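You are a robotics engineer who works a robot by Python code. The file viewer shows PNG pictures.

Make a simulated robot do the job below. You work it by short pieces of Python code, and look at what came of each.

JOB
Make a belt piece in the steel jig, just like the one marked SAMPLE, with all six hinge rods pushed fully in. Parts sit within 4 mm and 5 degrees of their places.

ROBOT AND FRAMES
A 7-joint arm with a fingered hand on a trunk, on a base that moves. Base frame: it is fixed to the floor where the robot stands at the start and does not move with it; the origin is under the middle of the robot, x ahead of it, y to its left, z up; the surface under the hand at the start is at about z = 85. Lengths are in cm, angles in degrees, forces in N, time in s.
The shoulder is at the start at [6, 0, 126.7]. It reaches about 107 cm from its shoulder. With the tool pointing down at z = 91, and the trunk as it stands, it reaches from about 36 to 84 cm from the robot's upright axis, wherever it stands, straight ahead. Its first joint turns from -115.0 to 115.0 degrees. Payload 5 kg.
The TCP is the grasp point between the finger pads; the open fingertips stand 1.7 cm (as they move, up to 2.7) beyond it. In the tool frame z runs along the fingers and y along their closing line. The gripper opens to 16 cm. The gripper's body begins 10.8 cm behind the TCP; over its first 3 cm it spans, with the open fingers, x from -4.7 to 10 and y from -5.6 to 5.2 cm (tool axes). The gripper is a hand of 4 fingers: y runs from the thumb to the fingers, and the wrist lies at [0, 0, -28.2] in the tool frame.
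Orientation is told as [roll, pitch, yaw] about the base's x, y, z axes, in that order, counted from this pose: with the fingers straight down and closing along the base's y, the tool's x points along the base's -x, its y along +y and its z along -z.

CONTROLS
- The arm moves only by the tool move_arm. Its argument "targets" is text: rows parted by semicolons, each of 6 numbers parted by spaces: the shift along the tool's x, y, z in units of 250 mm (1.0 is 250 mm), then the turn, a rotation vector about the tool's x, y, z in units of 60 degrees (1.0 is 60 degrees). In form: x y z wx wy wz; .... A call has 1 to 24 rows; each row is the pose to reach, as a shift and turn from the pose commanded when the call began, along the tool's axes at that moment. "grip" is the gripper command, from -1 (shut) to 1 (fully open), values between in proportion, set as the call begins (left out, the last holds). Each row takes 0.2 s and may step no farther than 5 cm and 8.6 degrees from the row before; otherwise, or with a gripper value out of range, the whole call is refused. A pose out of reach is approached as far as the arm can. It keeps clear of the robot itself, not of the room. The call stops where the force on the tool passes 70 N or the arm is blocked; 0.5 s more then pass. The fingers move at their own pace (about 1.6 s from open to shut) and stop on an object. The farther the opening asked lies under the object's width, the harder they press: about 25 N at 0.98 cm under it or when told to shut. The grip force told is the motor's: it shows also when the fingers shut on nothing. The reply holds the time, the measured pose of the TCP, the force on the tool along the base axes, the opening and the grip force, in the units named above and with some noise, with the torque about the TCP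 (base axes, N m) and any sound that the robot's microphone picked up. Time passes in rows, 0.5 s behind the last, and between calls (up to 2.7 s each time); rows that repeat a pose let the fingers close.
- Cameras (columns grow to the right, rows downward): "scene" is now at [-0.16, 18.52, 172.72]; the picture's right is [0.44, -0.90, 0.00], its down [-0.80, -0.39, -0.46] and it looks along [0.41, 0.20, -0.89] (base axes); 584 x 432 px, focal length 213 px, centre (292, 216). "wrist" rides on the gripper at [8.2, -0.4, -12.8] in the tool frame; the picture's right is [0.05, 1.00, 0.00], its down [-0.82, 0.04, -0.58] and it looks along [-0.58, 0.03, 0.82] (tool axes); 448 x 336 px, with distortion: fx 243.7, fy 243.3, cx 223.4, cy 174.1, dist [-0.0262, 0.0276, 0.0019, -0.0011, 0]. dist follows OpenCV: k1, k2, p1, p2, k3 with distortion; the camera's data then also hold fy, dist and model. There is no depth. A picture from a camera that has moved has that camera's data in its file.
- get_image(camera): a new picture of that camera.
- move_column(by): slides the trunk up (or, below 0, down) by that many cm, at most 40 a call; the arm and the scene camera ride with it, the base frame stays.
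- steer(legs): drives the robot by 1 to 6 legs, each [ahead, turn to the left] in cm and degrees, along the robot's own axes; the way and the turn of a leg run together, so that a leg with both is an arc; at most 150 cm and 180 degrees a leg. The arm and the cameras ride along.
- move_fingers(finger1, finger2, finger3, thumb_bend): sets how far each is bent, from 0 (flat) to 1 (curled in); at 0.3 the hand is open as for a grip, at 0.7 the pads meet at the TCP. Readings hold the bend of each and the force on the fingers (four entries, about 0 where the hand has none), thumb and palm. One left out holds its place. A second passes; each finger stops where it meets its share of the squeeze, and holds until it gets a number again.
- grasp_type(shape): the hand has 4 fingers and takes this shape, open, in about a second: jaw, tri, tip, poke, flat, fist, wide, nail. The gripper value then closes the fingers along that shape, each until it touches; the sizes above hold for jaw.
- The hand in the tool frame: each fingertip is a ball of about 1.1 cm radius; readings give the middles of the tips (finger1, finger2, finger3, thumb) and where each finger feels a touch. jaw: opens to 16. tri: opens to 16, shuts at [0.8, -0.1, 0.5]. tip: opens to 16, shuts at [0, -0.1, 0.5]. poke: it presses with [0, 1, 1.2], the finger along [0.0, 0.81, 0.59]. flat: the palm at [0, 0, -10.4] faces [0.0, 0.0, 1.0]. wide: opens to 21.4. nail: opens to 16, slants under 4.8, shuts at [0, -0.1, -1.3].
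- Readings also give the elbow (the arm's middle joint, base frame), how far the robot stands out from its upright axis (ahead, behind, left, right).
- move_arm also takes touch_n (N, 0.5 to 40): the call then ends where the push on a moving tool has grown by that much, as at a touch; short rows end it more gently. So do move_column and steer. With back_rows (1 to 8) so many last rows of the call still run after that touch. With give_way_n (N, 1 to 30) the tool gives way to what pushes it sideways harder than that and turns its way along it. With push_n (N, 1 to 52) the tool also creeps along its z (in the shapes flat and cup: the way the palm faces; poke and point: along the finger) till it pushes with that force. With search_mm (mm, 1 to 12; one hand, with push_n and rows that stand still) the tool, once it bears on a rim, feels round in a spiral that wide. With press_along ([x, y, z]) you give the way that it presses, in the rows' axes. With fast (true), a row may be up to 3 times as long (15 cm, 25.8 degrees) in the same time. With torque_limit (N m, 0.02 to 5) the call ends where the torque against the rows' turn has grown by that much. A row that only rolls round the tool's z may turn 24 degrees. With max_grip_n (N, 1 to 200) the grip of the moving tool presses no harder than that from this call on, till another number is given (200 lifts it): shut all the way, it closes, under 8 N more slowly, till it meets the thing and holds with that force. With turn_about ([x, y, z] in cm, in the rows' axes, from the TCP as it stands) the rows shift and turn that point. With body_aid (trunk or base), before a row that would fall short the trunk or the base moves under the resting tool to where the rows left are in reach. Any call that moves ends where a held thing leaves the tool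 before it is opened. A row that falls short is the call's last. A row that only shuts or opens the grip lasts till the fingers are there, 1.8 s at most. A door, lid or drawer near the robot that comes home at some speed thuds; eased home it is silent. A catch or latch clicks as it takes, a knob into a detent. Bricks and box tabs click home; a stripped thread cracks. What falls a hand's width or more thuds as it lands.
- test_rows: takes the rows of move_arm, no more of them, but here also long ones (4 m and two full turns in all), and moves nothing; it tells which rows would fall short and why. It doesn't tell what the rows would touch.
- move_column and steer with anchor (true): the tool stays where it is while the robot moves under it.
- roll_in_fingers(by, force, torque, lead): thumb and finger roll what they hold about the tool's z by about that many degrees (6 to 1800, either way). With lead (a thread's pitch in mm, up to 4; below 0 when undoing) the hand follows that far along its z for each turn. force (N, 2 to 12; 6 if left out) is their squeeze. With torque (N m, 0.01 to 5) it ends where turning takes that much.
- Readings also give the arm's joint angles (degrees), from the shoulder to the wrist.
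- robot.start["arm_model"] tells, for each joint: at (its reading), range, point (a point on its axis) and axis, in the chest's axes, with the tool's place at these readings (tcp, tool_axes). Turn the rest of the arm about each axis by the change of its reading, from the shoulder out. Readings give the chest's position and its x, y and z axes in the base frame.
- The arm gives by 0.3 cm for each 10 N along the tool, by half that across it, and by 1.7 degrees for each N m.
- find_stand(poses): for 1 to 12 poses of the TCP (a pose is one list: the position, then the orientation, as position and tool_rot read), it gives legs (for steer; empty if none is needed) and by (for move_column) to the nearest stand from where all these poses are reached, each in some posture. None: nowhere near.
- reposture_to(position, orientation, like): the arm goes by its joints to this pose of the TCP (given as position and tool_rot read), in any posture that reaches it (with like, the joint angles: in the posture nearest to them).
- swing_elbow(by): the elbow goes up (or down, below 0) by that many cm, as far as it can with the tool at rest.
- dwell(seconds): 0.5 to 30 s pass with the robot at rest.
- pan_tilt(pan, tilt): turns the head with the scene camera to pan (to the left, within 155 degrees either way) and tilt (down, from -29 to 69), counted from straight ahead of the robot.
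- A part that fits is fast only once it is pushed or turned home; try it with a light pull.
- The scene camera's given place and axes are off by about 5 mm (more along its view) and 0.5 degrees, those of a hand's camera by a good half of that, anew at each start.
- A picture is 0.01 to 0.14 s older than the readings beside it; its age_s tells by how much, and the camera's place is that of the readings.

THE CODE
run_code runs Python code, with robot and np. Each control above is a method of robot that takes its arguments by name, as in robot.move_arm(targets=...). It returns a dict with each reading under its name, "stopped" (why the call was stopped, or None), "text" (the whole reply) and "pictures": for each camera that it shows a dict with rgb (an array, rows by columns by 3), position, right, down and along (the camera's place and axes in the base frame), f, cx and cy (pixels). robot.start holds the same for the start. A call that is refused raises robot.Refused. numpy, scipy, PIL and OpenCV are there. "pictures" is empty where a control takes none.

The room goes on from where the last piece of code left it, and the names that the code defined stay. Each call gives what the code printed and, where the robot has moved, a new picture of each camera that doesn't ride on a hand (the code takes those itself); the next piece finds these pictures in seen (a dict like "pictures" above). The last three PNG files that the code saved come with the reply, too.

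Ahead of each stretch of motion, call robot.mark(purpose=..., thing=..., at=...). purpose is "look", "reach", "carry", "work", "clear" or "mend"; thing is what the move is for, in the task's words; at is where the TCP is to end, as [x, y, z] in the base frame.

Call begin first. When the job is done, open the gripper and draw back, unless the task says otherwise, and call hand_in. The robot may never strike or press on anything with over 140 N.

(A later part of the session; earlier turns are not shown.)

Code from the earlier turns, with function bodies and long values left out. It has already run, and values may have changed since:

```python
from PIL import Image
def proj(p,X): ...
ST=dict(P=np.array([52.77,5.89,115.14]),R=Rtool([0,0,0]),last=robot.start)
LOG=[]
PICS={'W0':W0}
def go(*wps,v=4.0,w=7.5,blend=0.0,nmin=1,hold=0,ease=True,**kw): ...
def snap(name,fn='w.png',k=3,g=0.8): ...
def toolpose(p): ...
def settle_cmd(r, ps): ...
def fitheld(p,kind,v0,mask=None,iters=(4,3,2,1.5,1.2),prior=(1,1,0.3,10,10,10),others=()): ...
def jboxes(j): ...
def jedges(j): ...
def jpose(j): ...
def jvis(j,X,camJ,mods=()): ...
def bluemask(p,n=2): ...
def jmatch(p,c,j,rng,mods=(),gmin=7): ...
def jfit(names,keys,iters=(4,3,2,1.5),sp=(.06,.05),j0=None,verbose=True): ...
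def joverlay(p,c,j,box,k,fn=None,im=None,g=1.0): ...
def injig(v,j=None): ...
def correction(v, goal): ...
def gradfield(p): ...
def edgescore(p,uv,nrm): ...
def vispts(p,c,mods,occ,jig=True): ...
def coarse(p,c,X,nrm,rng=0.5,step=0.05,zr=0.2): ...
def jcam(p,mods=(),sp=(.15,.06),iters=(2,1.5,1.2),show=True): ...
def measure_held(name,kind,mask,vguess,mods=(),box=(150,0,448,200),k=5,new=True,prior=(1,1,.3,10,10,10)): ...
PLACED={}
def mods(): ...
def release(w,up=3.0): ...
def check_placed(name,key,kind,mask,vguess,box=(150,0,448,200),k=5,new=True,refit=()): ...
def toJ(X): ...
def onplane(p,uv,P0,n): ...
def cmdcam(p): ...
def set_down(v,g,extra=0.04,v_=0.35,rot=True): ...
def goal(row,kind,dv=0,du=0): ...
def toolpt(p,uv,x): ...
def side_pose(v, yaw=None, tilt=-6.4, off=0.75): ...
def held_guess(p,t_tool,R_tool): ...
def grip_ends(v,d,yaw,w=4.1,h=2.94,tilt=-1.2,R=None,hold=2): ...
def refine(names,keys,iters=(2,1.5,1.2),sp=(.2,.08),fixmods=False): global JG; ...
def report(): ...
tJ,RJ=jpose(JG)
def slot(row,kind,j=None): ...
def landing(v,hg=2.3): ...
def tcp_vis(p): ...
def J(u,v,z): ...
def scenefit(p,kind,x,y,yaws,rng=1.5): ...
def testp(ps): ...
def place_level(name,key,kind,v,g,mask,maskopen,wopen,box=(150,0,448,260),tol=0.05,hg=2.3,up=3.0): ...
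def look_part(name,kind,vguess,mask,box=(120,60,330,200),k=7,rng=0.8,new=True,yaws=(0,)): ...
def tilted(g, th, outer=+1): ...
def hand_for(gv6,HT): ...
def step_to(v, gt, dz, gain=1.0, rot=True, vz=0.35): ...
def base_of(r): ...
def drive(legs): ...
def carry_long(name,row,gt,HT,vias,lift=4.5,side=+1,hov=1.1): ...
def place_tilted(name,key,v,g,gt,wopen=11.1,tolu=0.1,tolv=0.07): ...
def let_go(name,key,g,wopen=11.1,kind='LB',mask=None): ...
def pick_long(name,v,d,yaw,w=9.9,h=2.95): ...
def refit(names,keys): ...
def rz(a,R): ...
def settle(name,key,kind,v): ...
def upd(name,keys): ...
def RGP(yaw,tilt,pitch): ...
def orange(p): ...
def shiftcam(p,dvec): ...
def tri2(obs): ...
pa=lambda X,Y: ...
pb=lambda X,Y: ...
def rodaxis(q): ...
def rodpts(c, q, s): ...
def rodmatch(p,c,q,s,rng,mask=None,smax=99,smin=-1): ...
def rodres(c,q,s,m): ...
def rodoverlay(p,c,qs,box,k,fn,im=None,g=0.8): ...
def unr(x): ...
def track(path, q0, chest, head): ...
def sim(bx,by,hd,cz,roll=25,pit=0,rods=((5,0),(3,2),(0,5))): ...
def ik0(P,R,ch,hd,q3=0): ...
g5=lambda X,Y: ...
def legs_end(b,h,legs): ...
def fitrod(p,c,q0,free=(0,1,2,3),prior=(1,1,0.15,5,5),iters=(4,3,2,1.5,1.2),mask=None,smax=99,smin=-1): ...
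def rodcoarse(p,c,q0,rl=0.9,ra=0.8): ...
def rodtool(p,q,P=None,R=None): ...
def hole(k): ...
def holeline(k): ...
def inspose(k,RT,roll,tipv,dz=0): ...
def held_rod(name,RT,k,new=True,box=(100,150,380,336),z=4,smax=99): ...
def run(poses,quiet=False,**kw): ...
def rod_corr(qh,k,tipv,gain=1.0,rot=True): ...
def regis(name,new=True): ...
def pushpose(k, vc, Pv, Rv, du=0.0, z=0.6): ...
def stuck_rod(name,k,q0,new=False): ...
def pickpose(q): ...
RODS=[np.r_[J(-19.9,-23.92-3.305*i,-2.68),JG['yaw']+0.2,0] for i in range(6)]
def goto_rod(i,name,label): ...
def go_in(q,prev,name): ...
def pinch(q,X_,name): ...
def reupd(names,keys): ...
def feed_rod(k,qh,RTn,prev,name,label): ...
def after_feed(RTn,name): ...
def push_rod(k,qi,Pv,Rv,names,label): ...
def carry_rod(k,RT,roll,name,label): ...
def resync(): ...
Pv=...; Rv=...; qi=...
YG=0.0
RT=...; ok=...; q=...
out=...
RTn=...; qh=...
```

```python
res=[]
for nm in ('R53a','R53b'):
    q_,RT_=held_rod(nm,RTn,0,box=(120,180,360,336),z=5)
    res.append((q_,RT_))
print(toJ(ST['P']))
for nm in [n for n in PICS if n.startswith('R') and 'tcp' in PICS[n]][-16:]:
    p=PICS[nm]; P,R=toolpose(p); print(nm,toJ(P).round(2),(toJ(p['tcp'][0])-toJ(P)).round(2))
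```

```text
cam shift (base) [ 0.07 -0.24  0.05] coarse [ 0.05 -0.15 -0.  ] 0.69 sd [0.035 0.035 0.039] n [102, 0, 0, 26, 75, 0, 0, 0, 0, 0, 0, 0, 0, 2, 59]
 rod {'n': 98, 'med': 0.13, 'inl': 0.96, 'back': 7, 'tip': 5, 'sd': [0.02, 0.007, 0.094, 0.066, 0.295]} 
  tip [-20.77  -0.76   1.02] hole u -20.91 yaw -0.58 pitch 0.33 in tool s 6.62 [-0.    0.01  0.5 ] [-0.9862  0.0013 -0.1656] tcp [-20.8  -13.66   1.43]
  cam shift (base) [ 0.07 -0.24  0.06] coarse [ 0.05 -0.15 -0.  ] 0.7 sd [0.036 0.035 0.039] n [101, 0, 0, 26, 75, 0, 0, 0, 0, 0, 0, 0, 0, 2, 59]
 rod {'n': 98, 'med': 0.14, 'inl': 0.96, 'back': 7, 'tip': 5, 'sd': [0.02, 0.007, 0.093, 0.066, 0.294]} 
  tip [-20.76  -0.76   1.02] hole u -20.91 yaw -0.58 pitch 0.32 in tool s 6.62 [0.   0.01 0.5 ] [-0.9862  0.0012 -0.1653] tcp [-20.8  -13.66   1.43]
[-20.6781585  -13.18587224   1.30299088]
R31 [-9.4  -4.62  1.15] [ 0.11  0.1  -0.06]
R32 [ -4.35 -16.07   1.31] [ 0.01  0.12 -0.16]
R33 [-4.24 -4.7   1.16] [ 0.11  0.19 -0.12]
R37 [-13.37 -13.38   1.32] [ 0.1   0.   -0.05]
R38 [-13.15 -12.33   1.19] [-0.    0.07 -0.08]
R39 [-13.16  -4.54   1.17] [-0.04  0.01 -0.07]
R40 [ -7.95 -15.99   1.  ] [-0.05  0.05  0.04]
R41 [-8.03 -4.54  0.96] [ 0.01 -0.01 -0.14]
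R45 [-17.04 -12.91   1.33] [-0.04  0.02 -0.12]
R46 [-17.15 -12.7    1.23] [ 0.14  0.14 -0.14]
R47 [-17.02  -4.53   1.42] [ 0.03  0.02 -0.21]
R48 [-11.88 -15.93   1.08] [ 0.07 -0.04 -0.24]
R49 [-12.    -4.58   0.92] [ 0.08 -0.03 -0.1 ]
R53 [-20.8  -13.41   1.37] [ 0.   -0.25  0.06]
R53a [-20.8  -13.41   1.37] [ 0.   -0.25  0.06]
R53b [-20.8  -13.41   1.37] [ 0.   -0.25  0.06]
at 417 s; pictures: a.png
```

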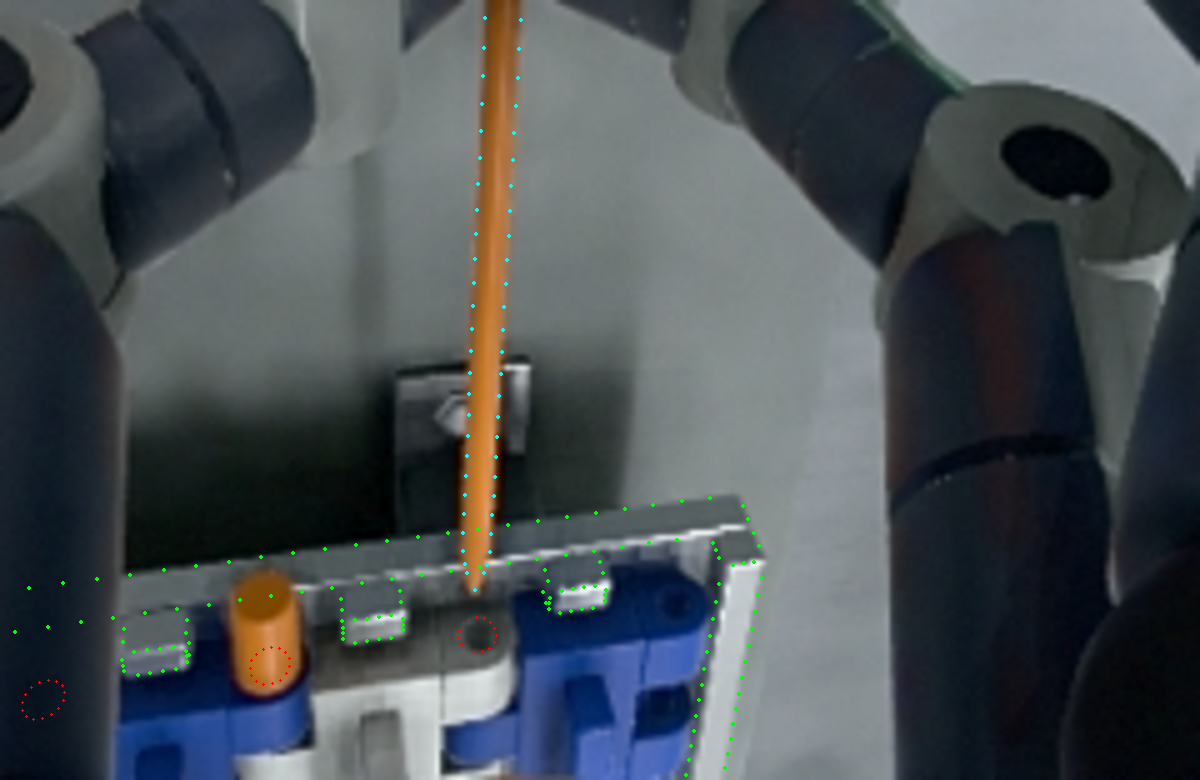

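```python
qh2=res[1][0].copy(); RTn=res[1][1]; qh2[:3]+=RJ@np.array([0,0.2,-0.13])
rod_corr.name='R53b'; P1,R1=rod_corr(qh2,0,0.5,gain=0.85)
print('step',(RJ.T@(P1-ST['P'])).round(2))
label='sixth hinge rod into the hinge between rows 1 and 2'
robot.mark(purpose='work',thing=label,at=(P1+RJ[:,1]*8).round(1).tolist())
back=(P1-ST['P'])@RJ[:,1]
r=run([(P1-RJ[:,1]*back*0.65,R1),(P1-RJ[:,1]*back*0.25,R1),(P1,R1)])
qh,RTn=held_rod('R54',RTn,0,box=(160,240,320,336),z=7)
p=PICS['R54']; P,R=toolpose(p); print('shift',(toJ(p['tcp'][0])-toJ(P)).round(2))
```

```text
step [-0.01  1.06 -0.12]
t=418.4 pos [29.41, 10.72, 91.21] rot [10.5, 9.3, 103.3] F [0.5, -0.5, 0.0] w 5.52 gf 4.4 ff [0.1, 4.8, 0.1, 0.1, 4.6, 0.0] q [-3.0, 50.4, 17.5, 126.1, -61.0, 31.1, -128.1] chest [-8.45, -0.38, 134.58] 
  > touch: [-, [-0.02, 0.32, 0.61], -, [0.01, -0.2, 0.55]]
  > joints allow a turn about the tool's z of: [360.0, -50.0]
  cam shift (base) [-0.04 -0.2   0.03] coarse [-0.05 -0.15 -0.  ] 0.7 sd [0.035 0.035 0.043] n [96, 0, 0, 27, 89, 1, 0, 0, 0, 0, 0, 0, 0, 1, 69]
 rod {'n': 98, 'med': 0.15, 'inl': 0.95, 'back': 7, 'tip': 5, 'sd': [0.02, 0.007, 0.094, 0.067, 0.296]} 
  tip [-20.9    0.31   0.77] hole u -20.91 yaw -0.07 pitch 0.31 in tool s 6.63 [-0.    0.01  0.51] [-0.9862  0.0012 -0.1656] tcp [-20.81 -12.58   1.2 ]
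shift [-0.1  -0.19  0.03]
at 418 s; pictures: scene, a.png
```

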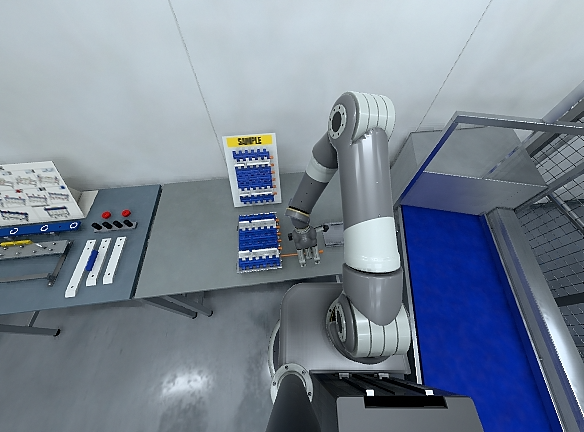

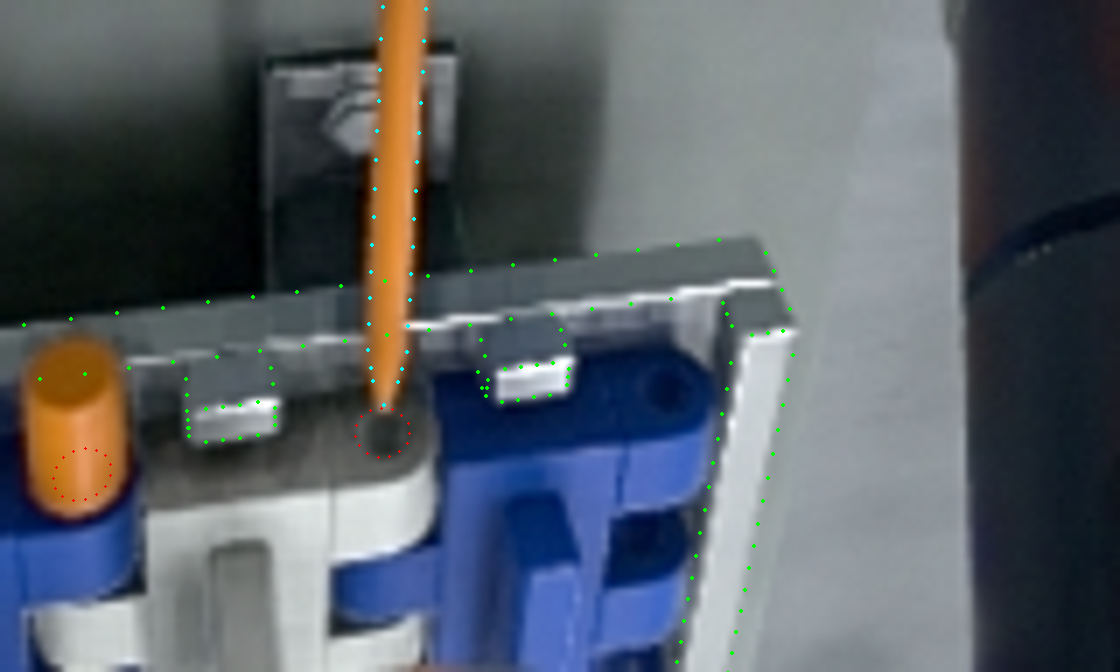

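```python
k=0; name='R54'
Pv,Rv=PICS[name]['tcp']; hu=holeline(k)[:3,0].mean(); pin=toJ(Pv+Rv@RTn[1]); print('pin',pin.round(2),holeline(k).round(2))
e=np.array([0,0,0.0]); e2=np.array([pin[0]-hu,0,0.0]); T=-4.5-(toJ(Pv)[1]+0.12)
xs=np.r_[0.3,0.65,1.05,np.linspace(1.5,T,int(np.ceil((T-1.5)/0.5))+1)]; P0=ST['P'].copy()
def off(x): w=min(1,max(0,(x-0.8)/3)); return -0.6*(e*(1-w)+e2*w)
r=run([(P0+RJ@(off(x)+[0,x,0]),ST['R']) for x in xs],touch_n=4)
ok=not r['stopped']; print(ok)
if ok:
    qi,Pv,Rv,ok=after_feed(RTn,'R55'); print(ok)
```

```text
pin [-20.92 -12.66   0.7 ] [[-20.91   1.66]
 [-20.93   3.11]
 [-20.9    4.66]
 [-20.94   6.11]
 [-20.89   7.66]
 [-20.74   9.07]
 [-20.88  10.66]
 [-20.74  12.07]
 [-20.72  13.59]
 [-20.73  15.07]
 [-20.7   16.59]
 [-20.73  18.07]]
t=422.1 pos [27.8, 18.7, 91.29] rot [10.4, 9.3, 103.4] F [0.0, 0.7, -0.7] w 5.52 gf 4.4 ff [0.1, 4.7, 0.0, 0.1, 4.6, 0.1] q [-10.3, 52.4, 21.8, 121.9, -58.2, 35.6, -123.8] chest [-8.45, -0.34, 134.58] 
  > touch: [-, [-0.03, 0.31, 0.55], -, [-0.05, -0.2, 0.53]]
  > joints allow a turn about the tool's z of: [360.0, -50.0]
True
  cam shift (base) [-0.03  0.17 -0.04] coarse [ 0.05  0.05 -0.  ] 0.66 sd [0.019 0.017 0.018] n [90, 0, 35, 44, 123, 76, 28, 0, 0, 0, 0, 0, 0, 2, 183]
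tcp [-20.8   -4.47   1.19] head back [-20.92 -11.18   0.69] yaw -0.10 {'n': 57, 'med': 0.14, 'inl': 0.91, 'back': 7, 'tip': 0, 'sd': [0.015, 0.008, 0.067, 0.123, 0.487]} s 6.63 [-0.    0.01  0.52]
True
at 422 s; pictures: scene, b.png
```

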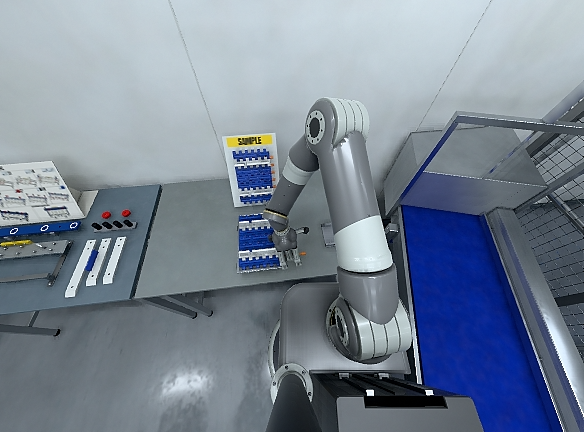

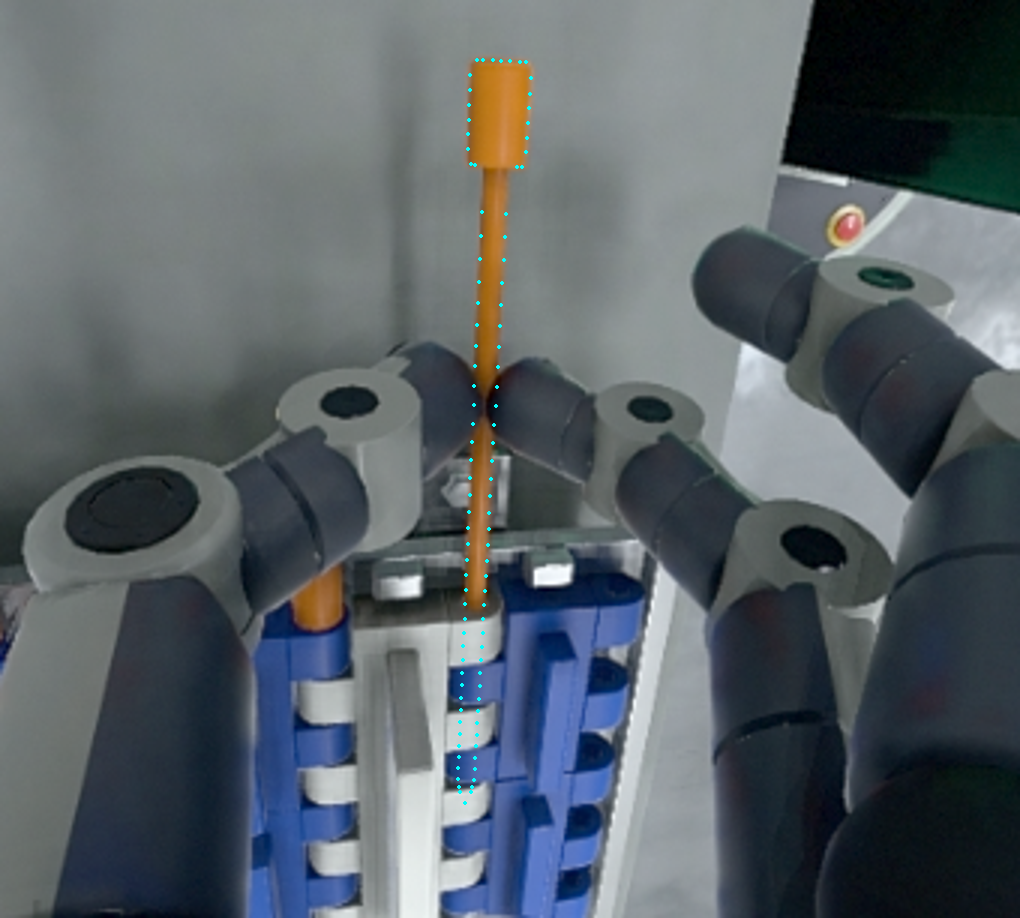

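```python
ok=push_rod(0,qi,Pv,Rv,('R56','R57'),'sixth hinge rod'); print(ok); print(toJ(ST['P']).round(2))
```

```text
every row is in reach
t=425.6 pos [35.1, 8.51, 90.85] rot [10.4, 9.1, 103.3] F [0.3, -0.3, -0.1] w 6.12 gf 0.1 ff [0.0, 0.0, 0.0, 0.0, 0.0, 0.0] q [3.2, 53.0, 18.9, 118.5, -59.9, 36.7, -139.4] chest [-8.45, -0.38, 134.58] 
  > joints allow a turn about the tool's z of: [360.0, -40.0]
[[3.03, 5.11, 0.62], [0.05, 1.59, 0.61], [-2.96, 5.18, 0.67], [-0.02, -1.86, 0.39]]
  cam shift (base) [-0.08 -0.03  0.02] coarse [-0.1  0.  -0. ] 0.67 sd [0.039 0.046 0.059] n [104, 0, 0, 11, 17, 0, 0, 0, 0, 0, 8, 0, 0, 0, 35]
head back [-20.77 -11.35   0.53] yaw 0.63 pitch 0.52 n 50 finger3 [-20.94 -13.04   0.65]
t=431.8 pos [32.87, 19.7, 90.73] rot [10.6, 9.3, 104.0] F [0.4, -2.9, 0.9] w 6.12 gf 1.5 ff [0.0, 0.0, 2.8, 0.0, 0.0, 0.0] q [-7.6, 55.6, 23.2, 113.6, -57.5, 41.9, -132.7] chest [-8.45, -0.4, 134.58] STOP:stopped in row 19: the force on the tool changed by as much as was asked; the commanded pose now lies on the row's line, as far along as the tool got
  > touch: [-, -, [-3.86, 5.43, 0.08], -]
  > joints allow a turn about the tool's z of: [360.0, -40.0]
  > stopped in row 19: the force on the tool changed by as much as was asked; the commanded pose now lies on the row's line, as far along as the tool got
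  cam shift (base) [-0.09 -0.1   0.07] coarse [-0.1 -0.1 -0. ] 0.65 sd [0.023 0.018 0.016] n [87, 3, 0, 116, 11, 0, 58, 0, 0, 0, 108, 0, 0, 32, 131]
finger3 [-21.09  -1.9    0.55] force 2.8
True
[-15.5   -4.33   0.68]
at 432 s; pictures: scene, a.png, b.png
```

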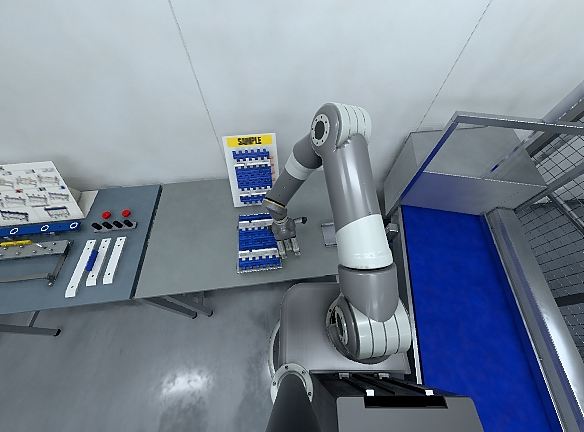

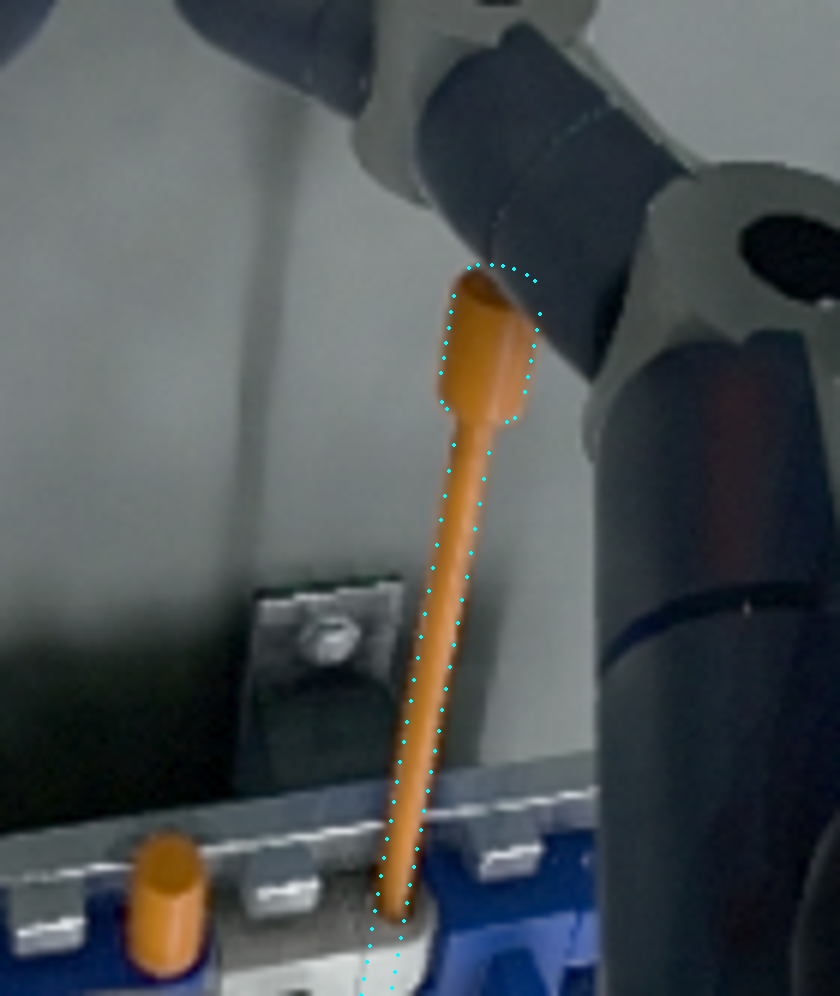

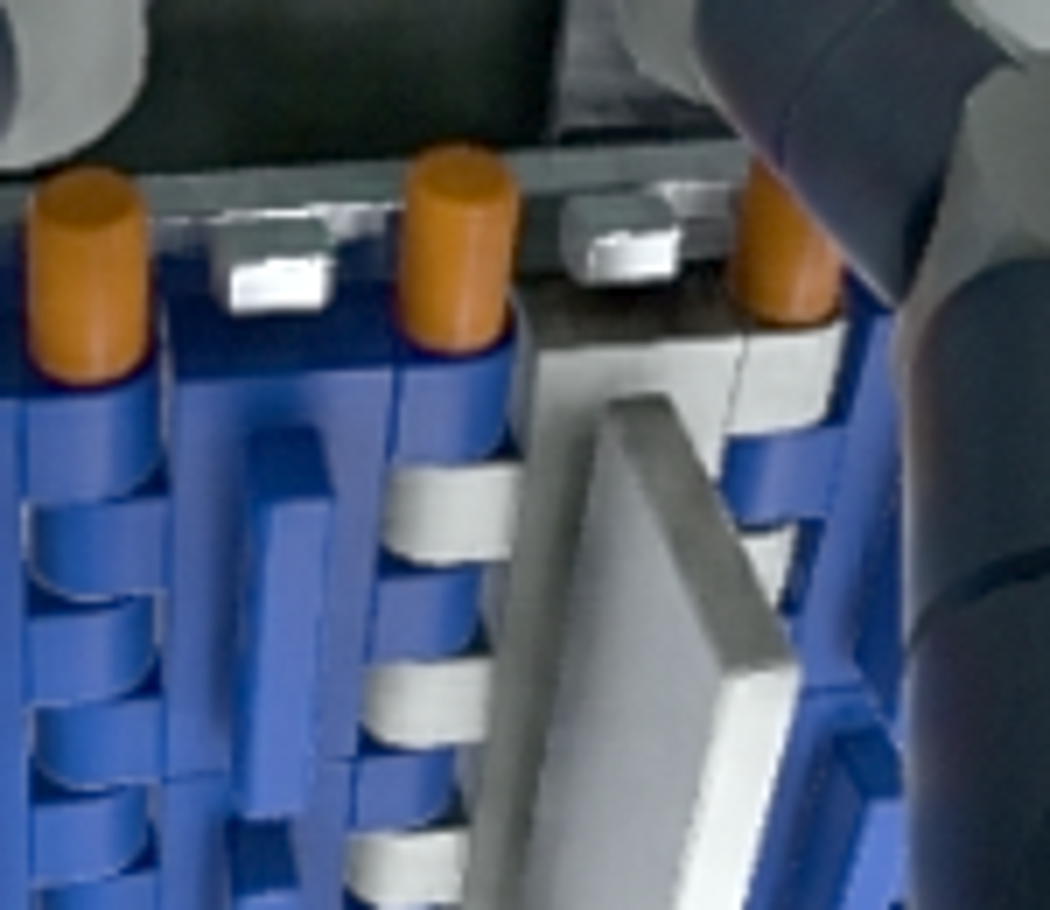

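```python
print(toJ(ST['P']).round(2), toJ(np.array(ST['last']['position'])).round(2))
```

```text
[-15.5   -4.33   0.68] [-15.5   -4.33   0.68]
at 432 s; pictures: none, as the robot has not moved
```

```python
resync()
Pend=J(-10,-9,20)
robot.mark(purpose='clear',thing='finished belt piece in the jig',at=Pend.round(1).tolist())
r=go((J(-15.5,-6.8,1.5),None),(J(-14.5,-8.5,7),None),(Pend,None),v=3.0,blend=0.5,grip=1)
print(r['shape'],r['fingertips'])
p=snap('F1','w.png',k=3)
```

```text
short of the last row by 0.69
t=434.2 pos [39.25, 16.23, 109.97] rot [10.5, 9.3, 103.8] F [-0.1, 0.7, -0.3] w 15.97 gf 0.0 ff [0.0, 0.0, 0.0, 0.0, 0.1, 0.1] q [6.5, 35.2, 33.6, 111.3, -48.2, 65.5, -161.0] chest [-8.43, -0.38, 134.58] 
  > joints allow a turn about the tool's z of: [360.0, -20.0]
jaw [[3.02, 9.01, 0.64], [-0.04, 9.08, 0.65], [-2.96, 9.12, 0.6], [-0.01, -9.18, 0.37]]
at 434 s; pictures: scene, w.png
```

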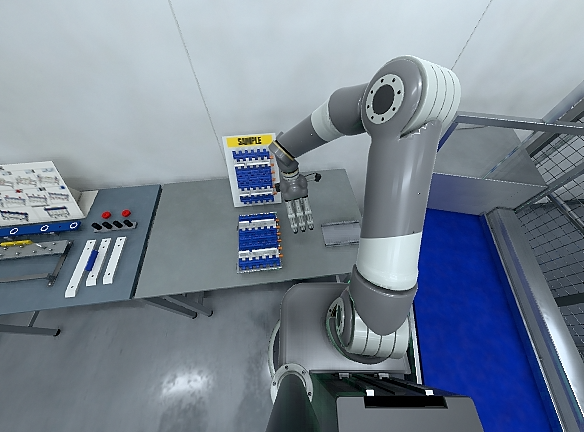

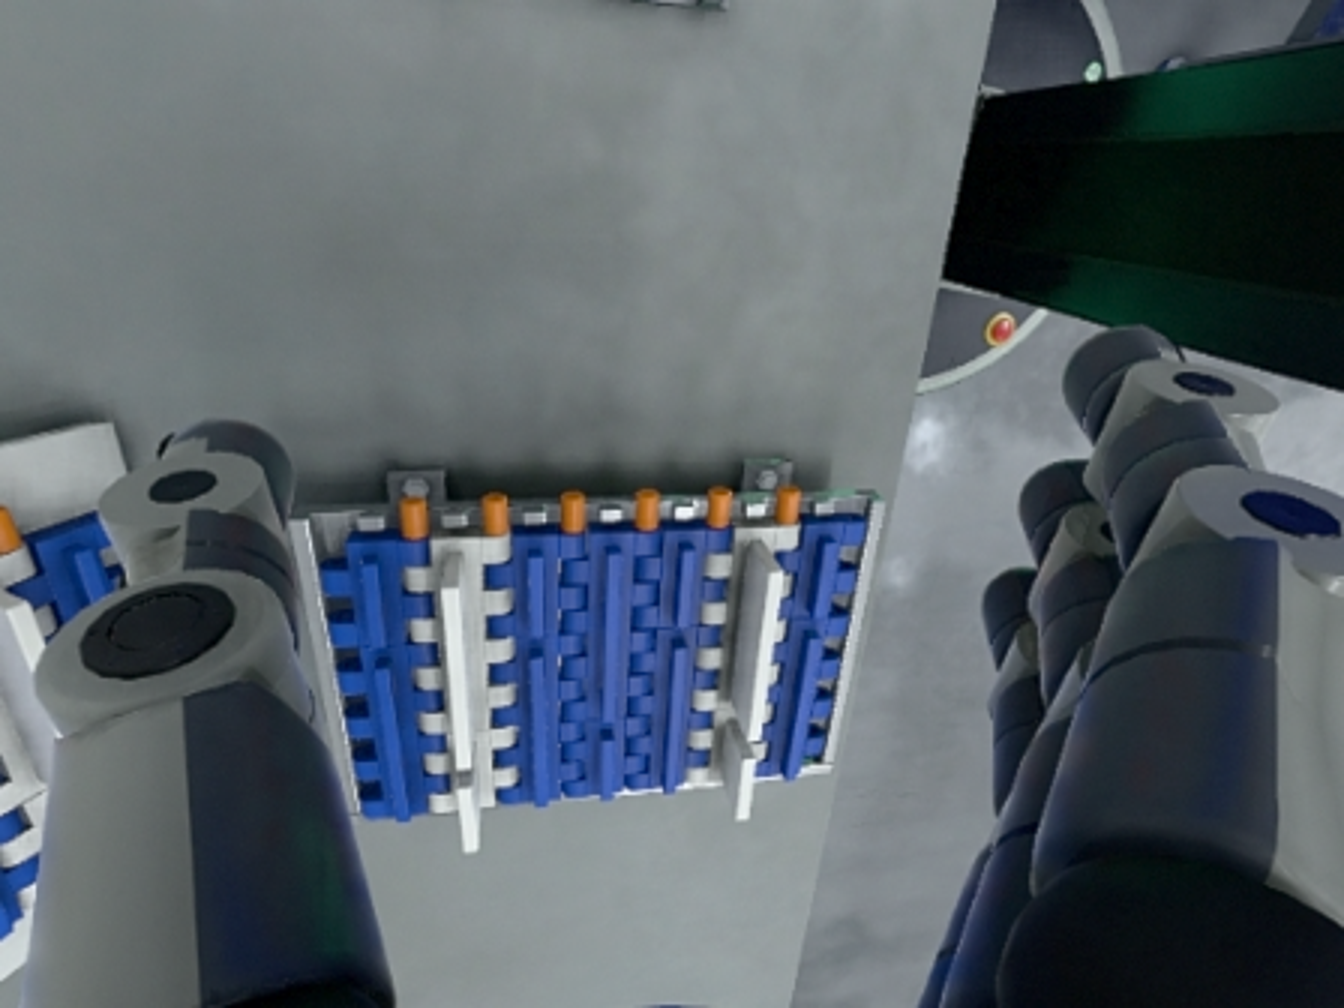

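```python
p,c,Pv,Rv=regis('F1',new=False)
old={k:v for k,v in PLACED.items()}
reupd(['F1'],list(PLACED.keys()))
c=p['c']
# averaged wrist picture
ims=[robot.get_image(camera='wrist')['pictures']['wrist']['rgb'].astype(float) for _ in range(6)]
av=np.mean(ims,0)
box=(90,150,305,295); z=7
im=Image.fromarray((255*(av/255)**0.8).astype(np.uint8)).crop(box).resize(((box[2]-box[0])*z,(box[3]-box[1])*z),Image.BICUBIC); im.save('a.png')
ims=[robot.get_image(camera='scene')['pictures']['scene']['rgb'].astype(float) for _ in range(6)]
sv=np.mean(ims,0)
box=(210,125,310,285); z=8
Image.fromarray(sv.astype(np.uint8)).crop(box).resize(((box[2]-box[0])*z,(box[3]-box[1])*z),Image.BICUBIC).save('b.png')
# head ends from orange profile along each hinge
org=av[...,0]-av[...,2]
from scipy.ndimage import map_coordinates
for k in range(6):
    h=hole(k); vs=np.arange(-2,2.5,0.05)
    px=np.array([proj(c,J(h[0],v,0.68+0.62)) for v in vs]); pr=map_coordinates(org,[px[:,1],px[:,0]],order=1)
    m=pr>0.5*pr.max(); print(k,np.round(h,2),'orange along top line from %.2f to %.2f'%(vs[m].min(),vs[m].max()))
```

```text
cam shift (base) [-0.13 -0.02 -0.01] coarse [-0.1  -0.05 -0.  ] 0.68 sd [0.044 0.044 0.031] n [64, 5, 0, 95, 2, 126, 202, 9, 177, 115, 155, 116, 111, 61, 120]
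(7, 'S') [ 0.08  0.16 -1.48]
(5, 'S') [ 0.09  0.17 -0.65]
(3, 'S') [-0.07  0.16 -0.16]
(1, 'S') [-0.02  0.13  0.28]
(1, 'L') [-0.11  0.07 -0.43]
(3, 'L') [-0.05  0.14  0.06]
(7, 'L') [ 0.13  0.07 -0.04]
(5, 'L') [-0.01  0.15  0.11]
(4, 'S') [0.02 0.14 0.27]
(4, 'L') [-0.01  0.21  0.2 ]
(6, 'S') [0.07 0.21 0.8 ]
(2, 'S') [0.   0.14 0.85]
(6, 'L') [-0.03  0.27 -0.59]
(2, 'L') [-0.03  0.18  0.26]
0 [-20.89   0.94   0.68] orange along top line from -1.15 to 0.80
1 [-17.16   0.94   0.68] orange along top line from -1.15 to 0.75
2 [-13.28   0.98   0.68] orange along top line from -1.20 to 0.80
3 [-9.43  0.97  0.68] orange along top line from -1.20 to 0.80
4 [-5.78  1.07  0.68] orange along top line from -1.15 to 0.90
5 [-1.89  0.98  0.68] orange along top line from -1.10 to 0.85
at 434 s; pictures: a.png, b.png
```

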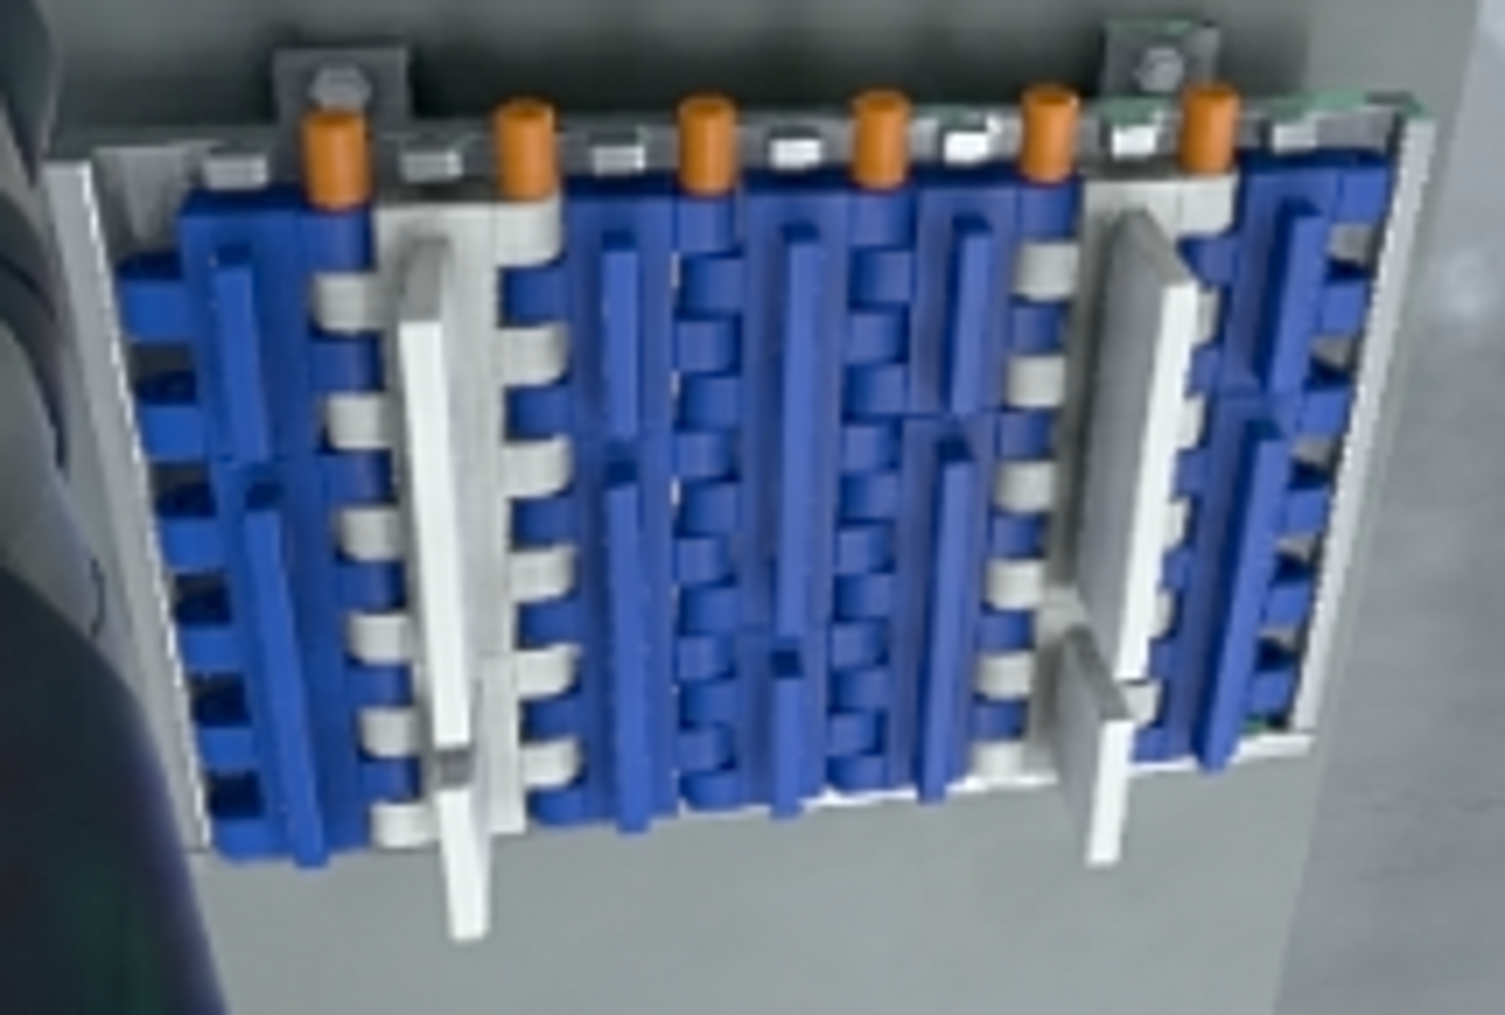

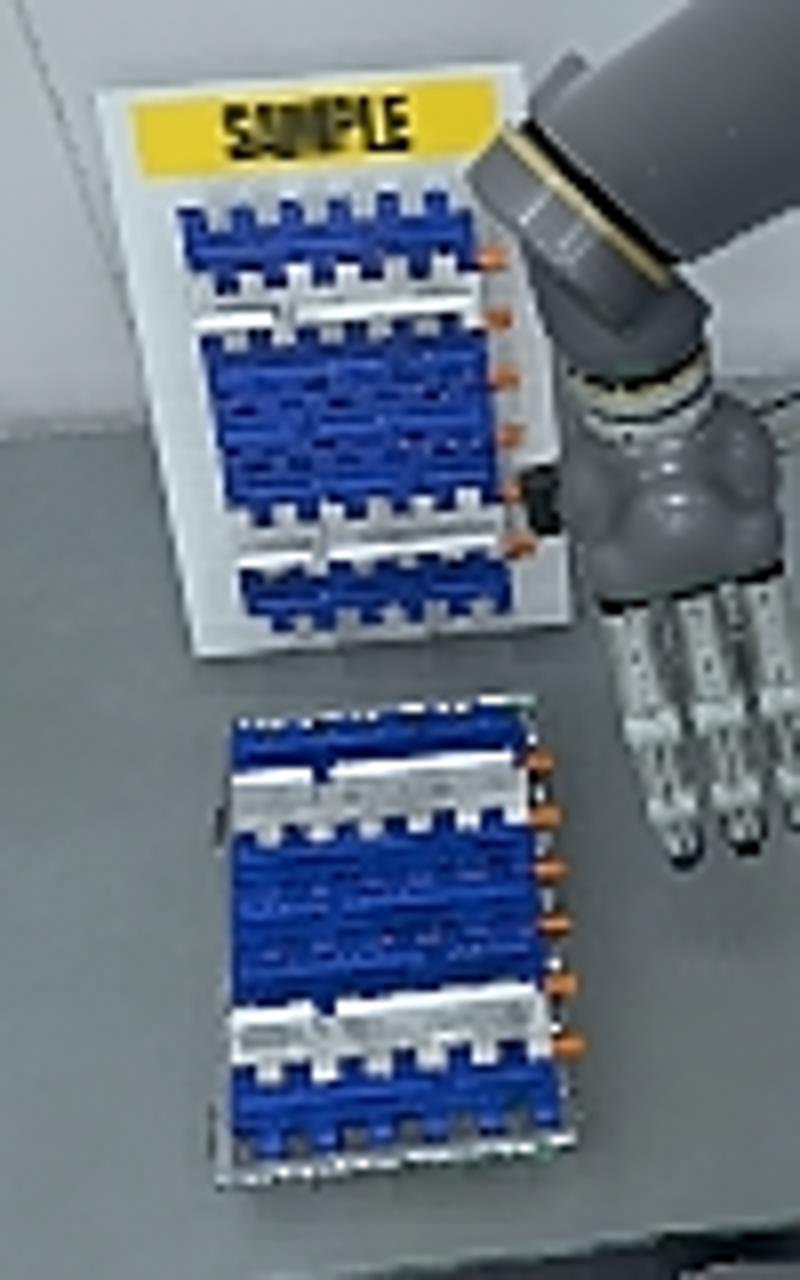

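Request:
hand_in()

```text
Handed in.
```

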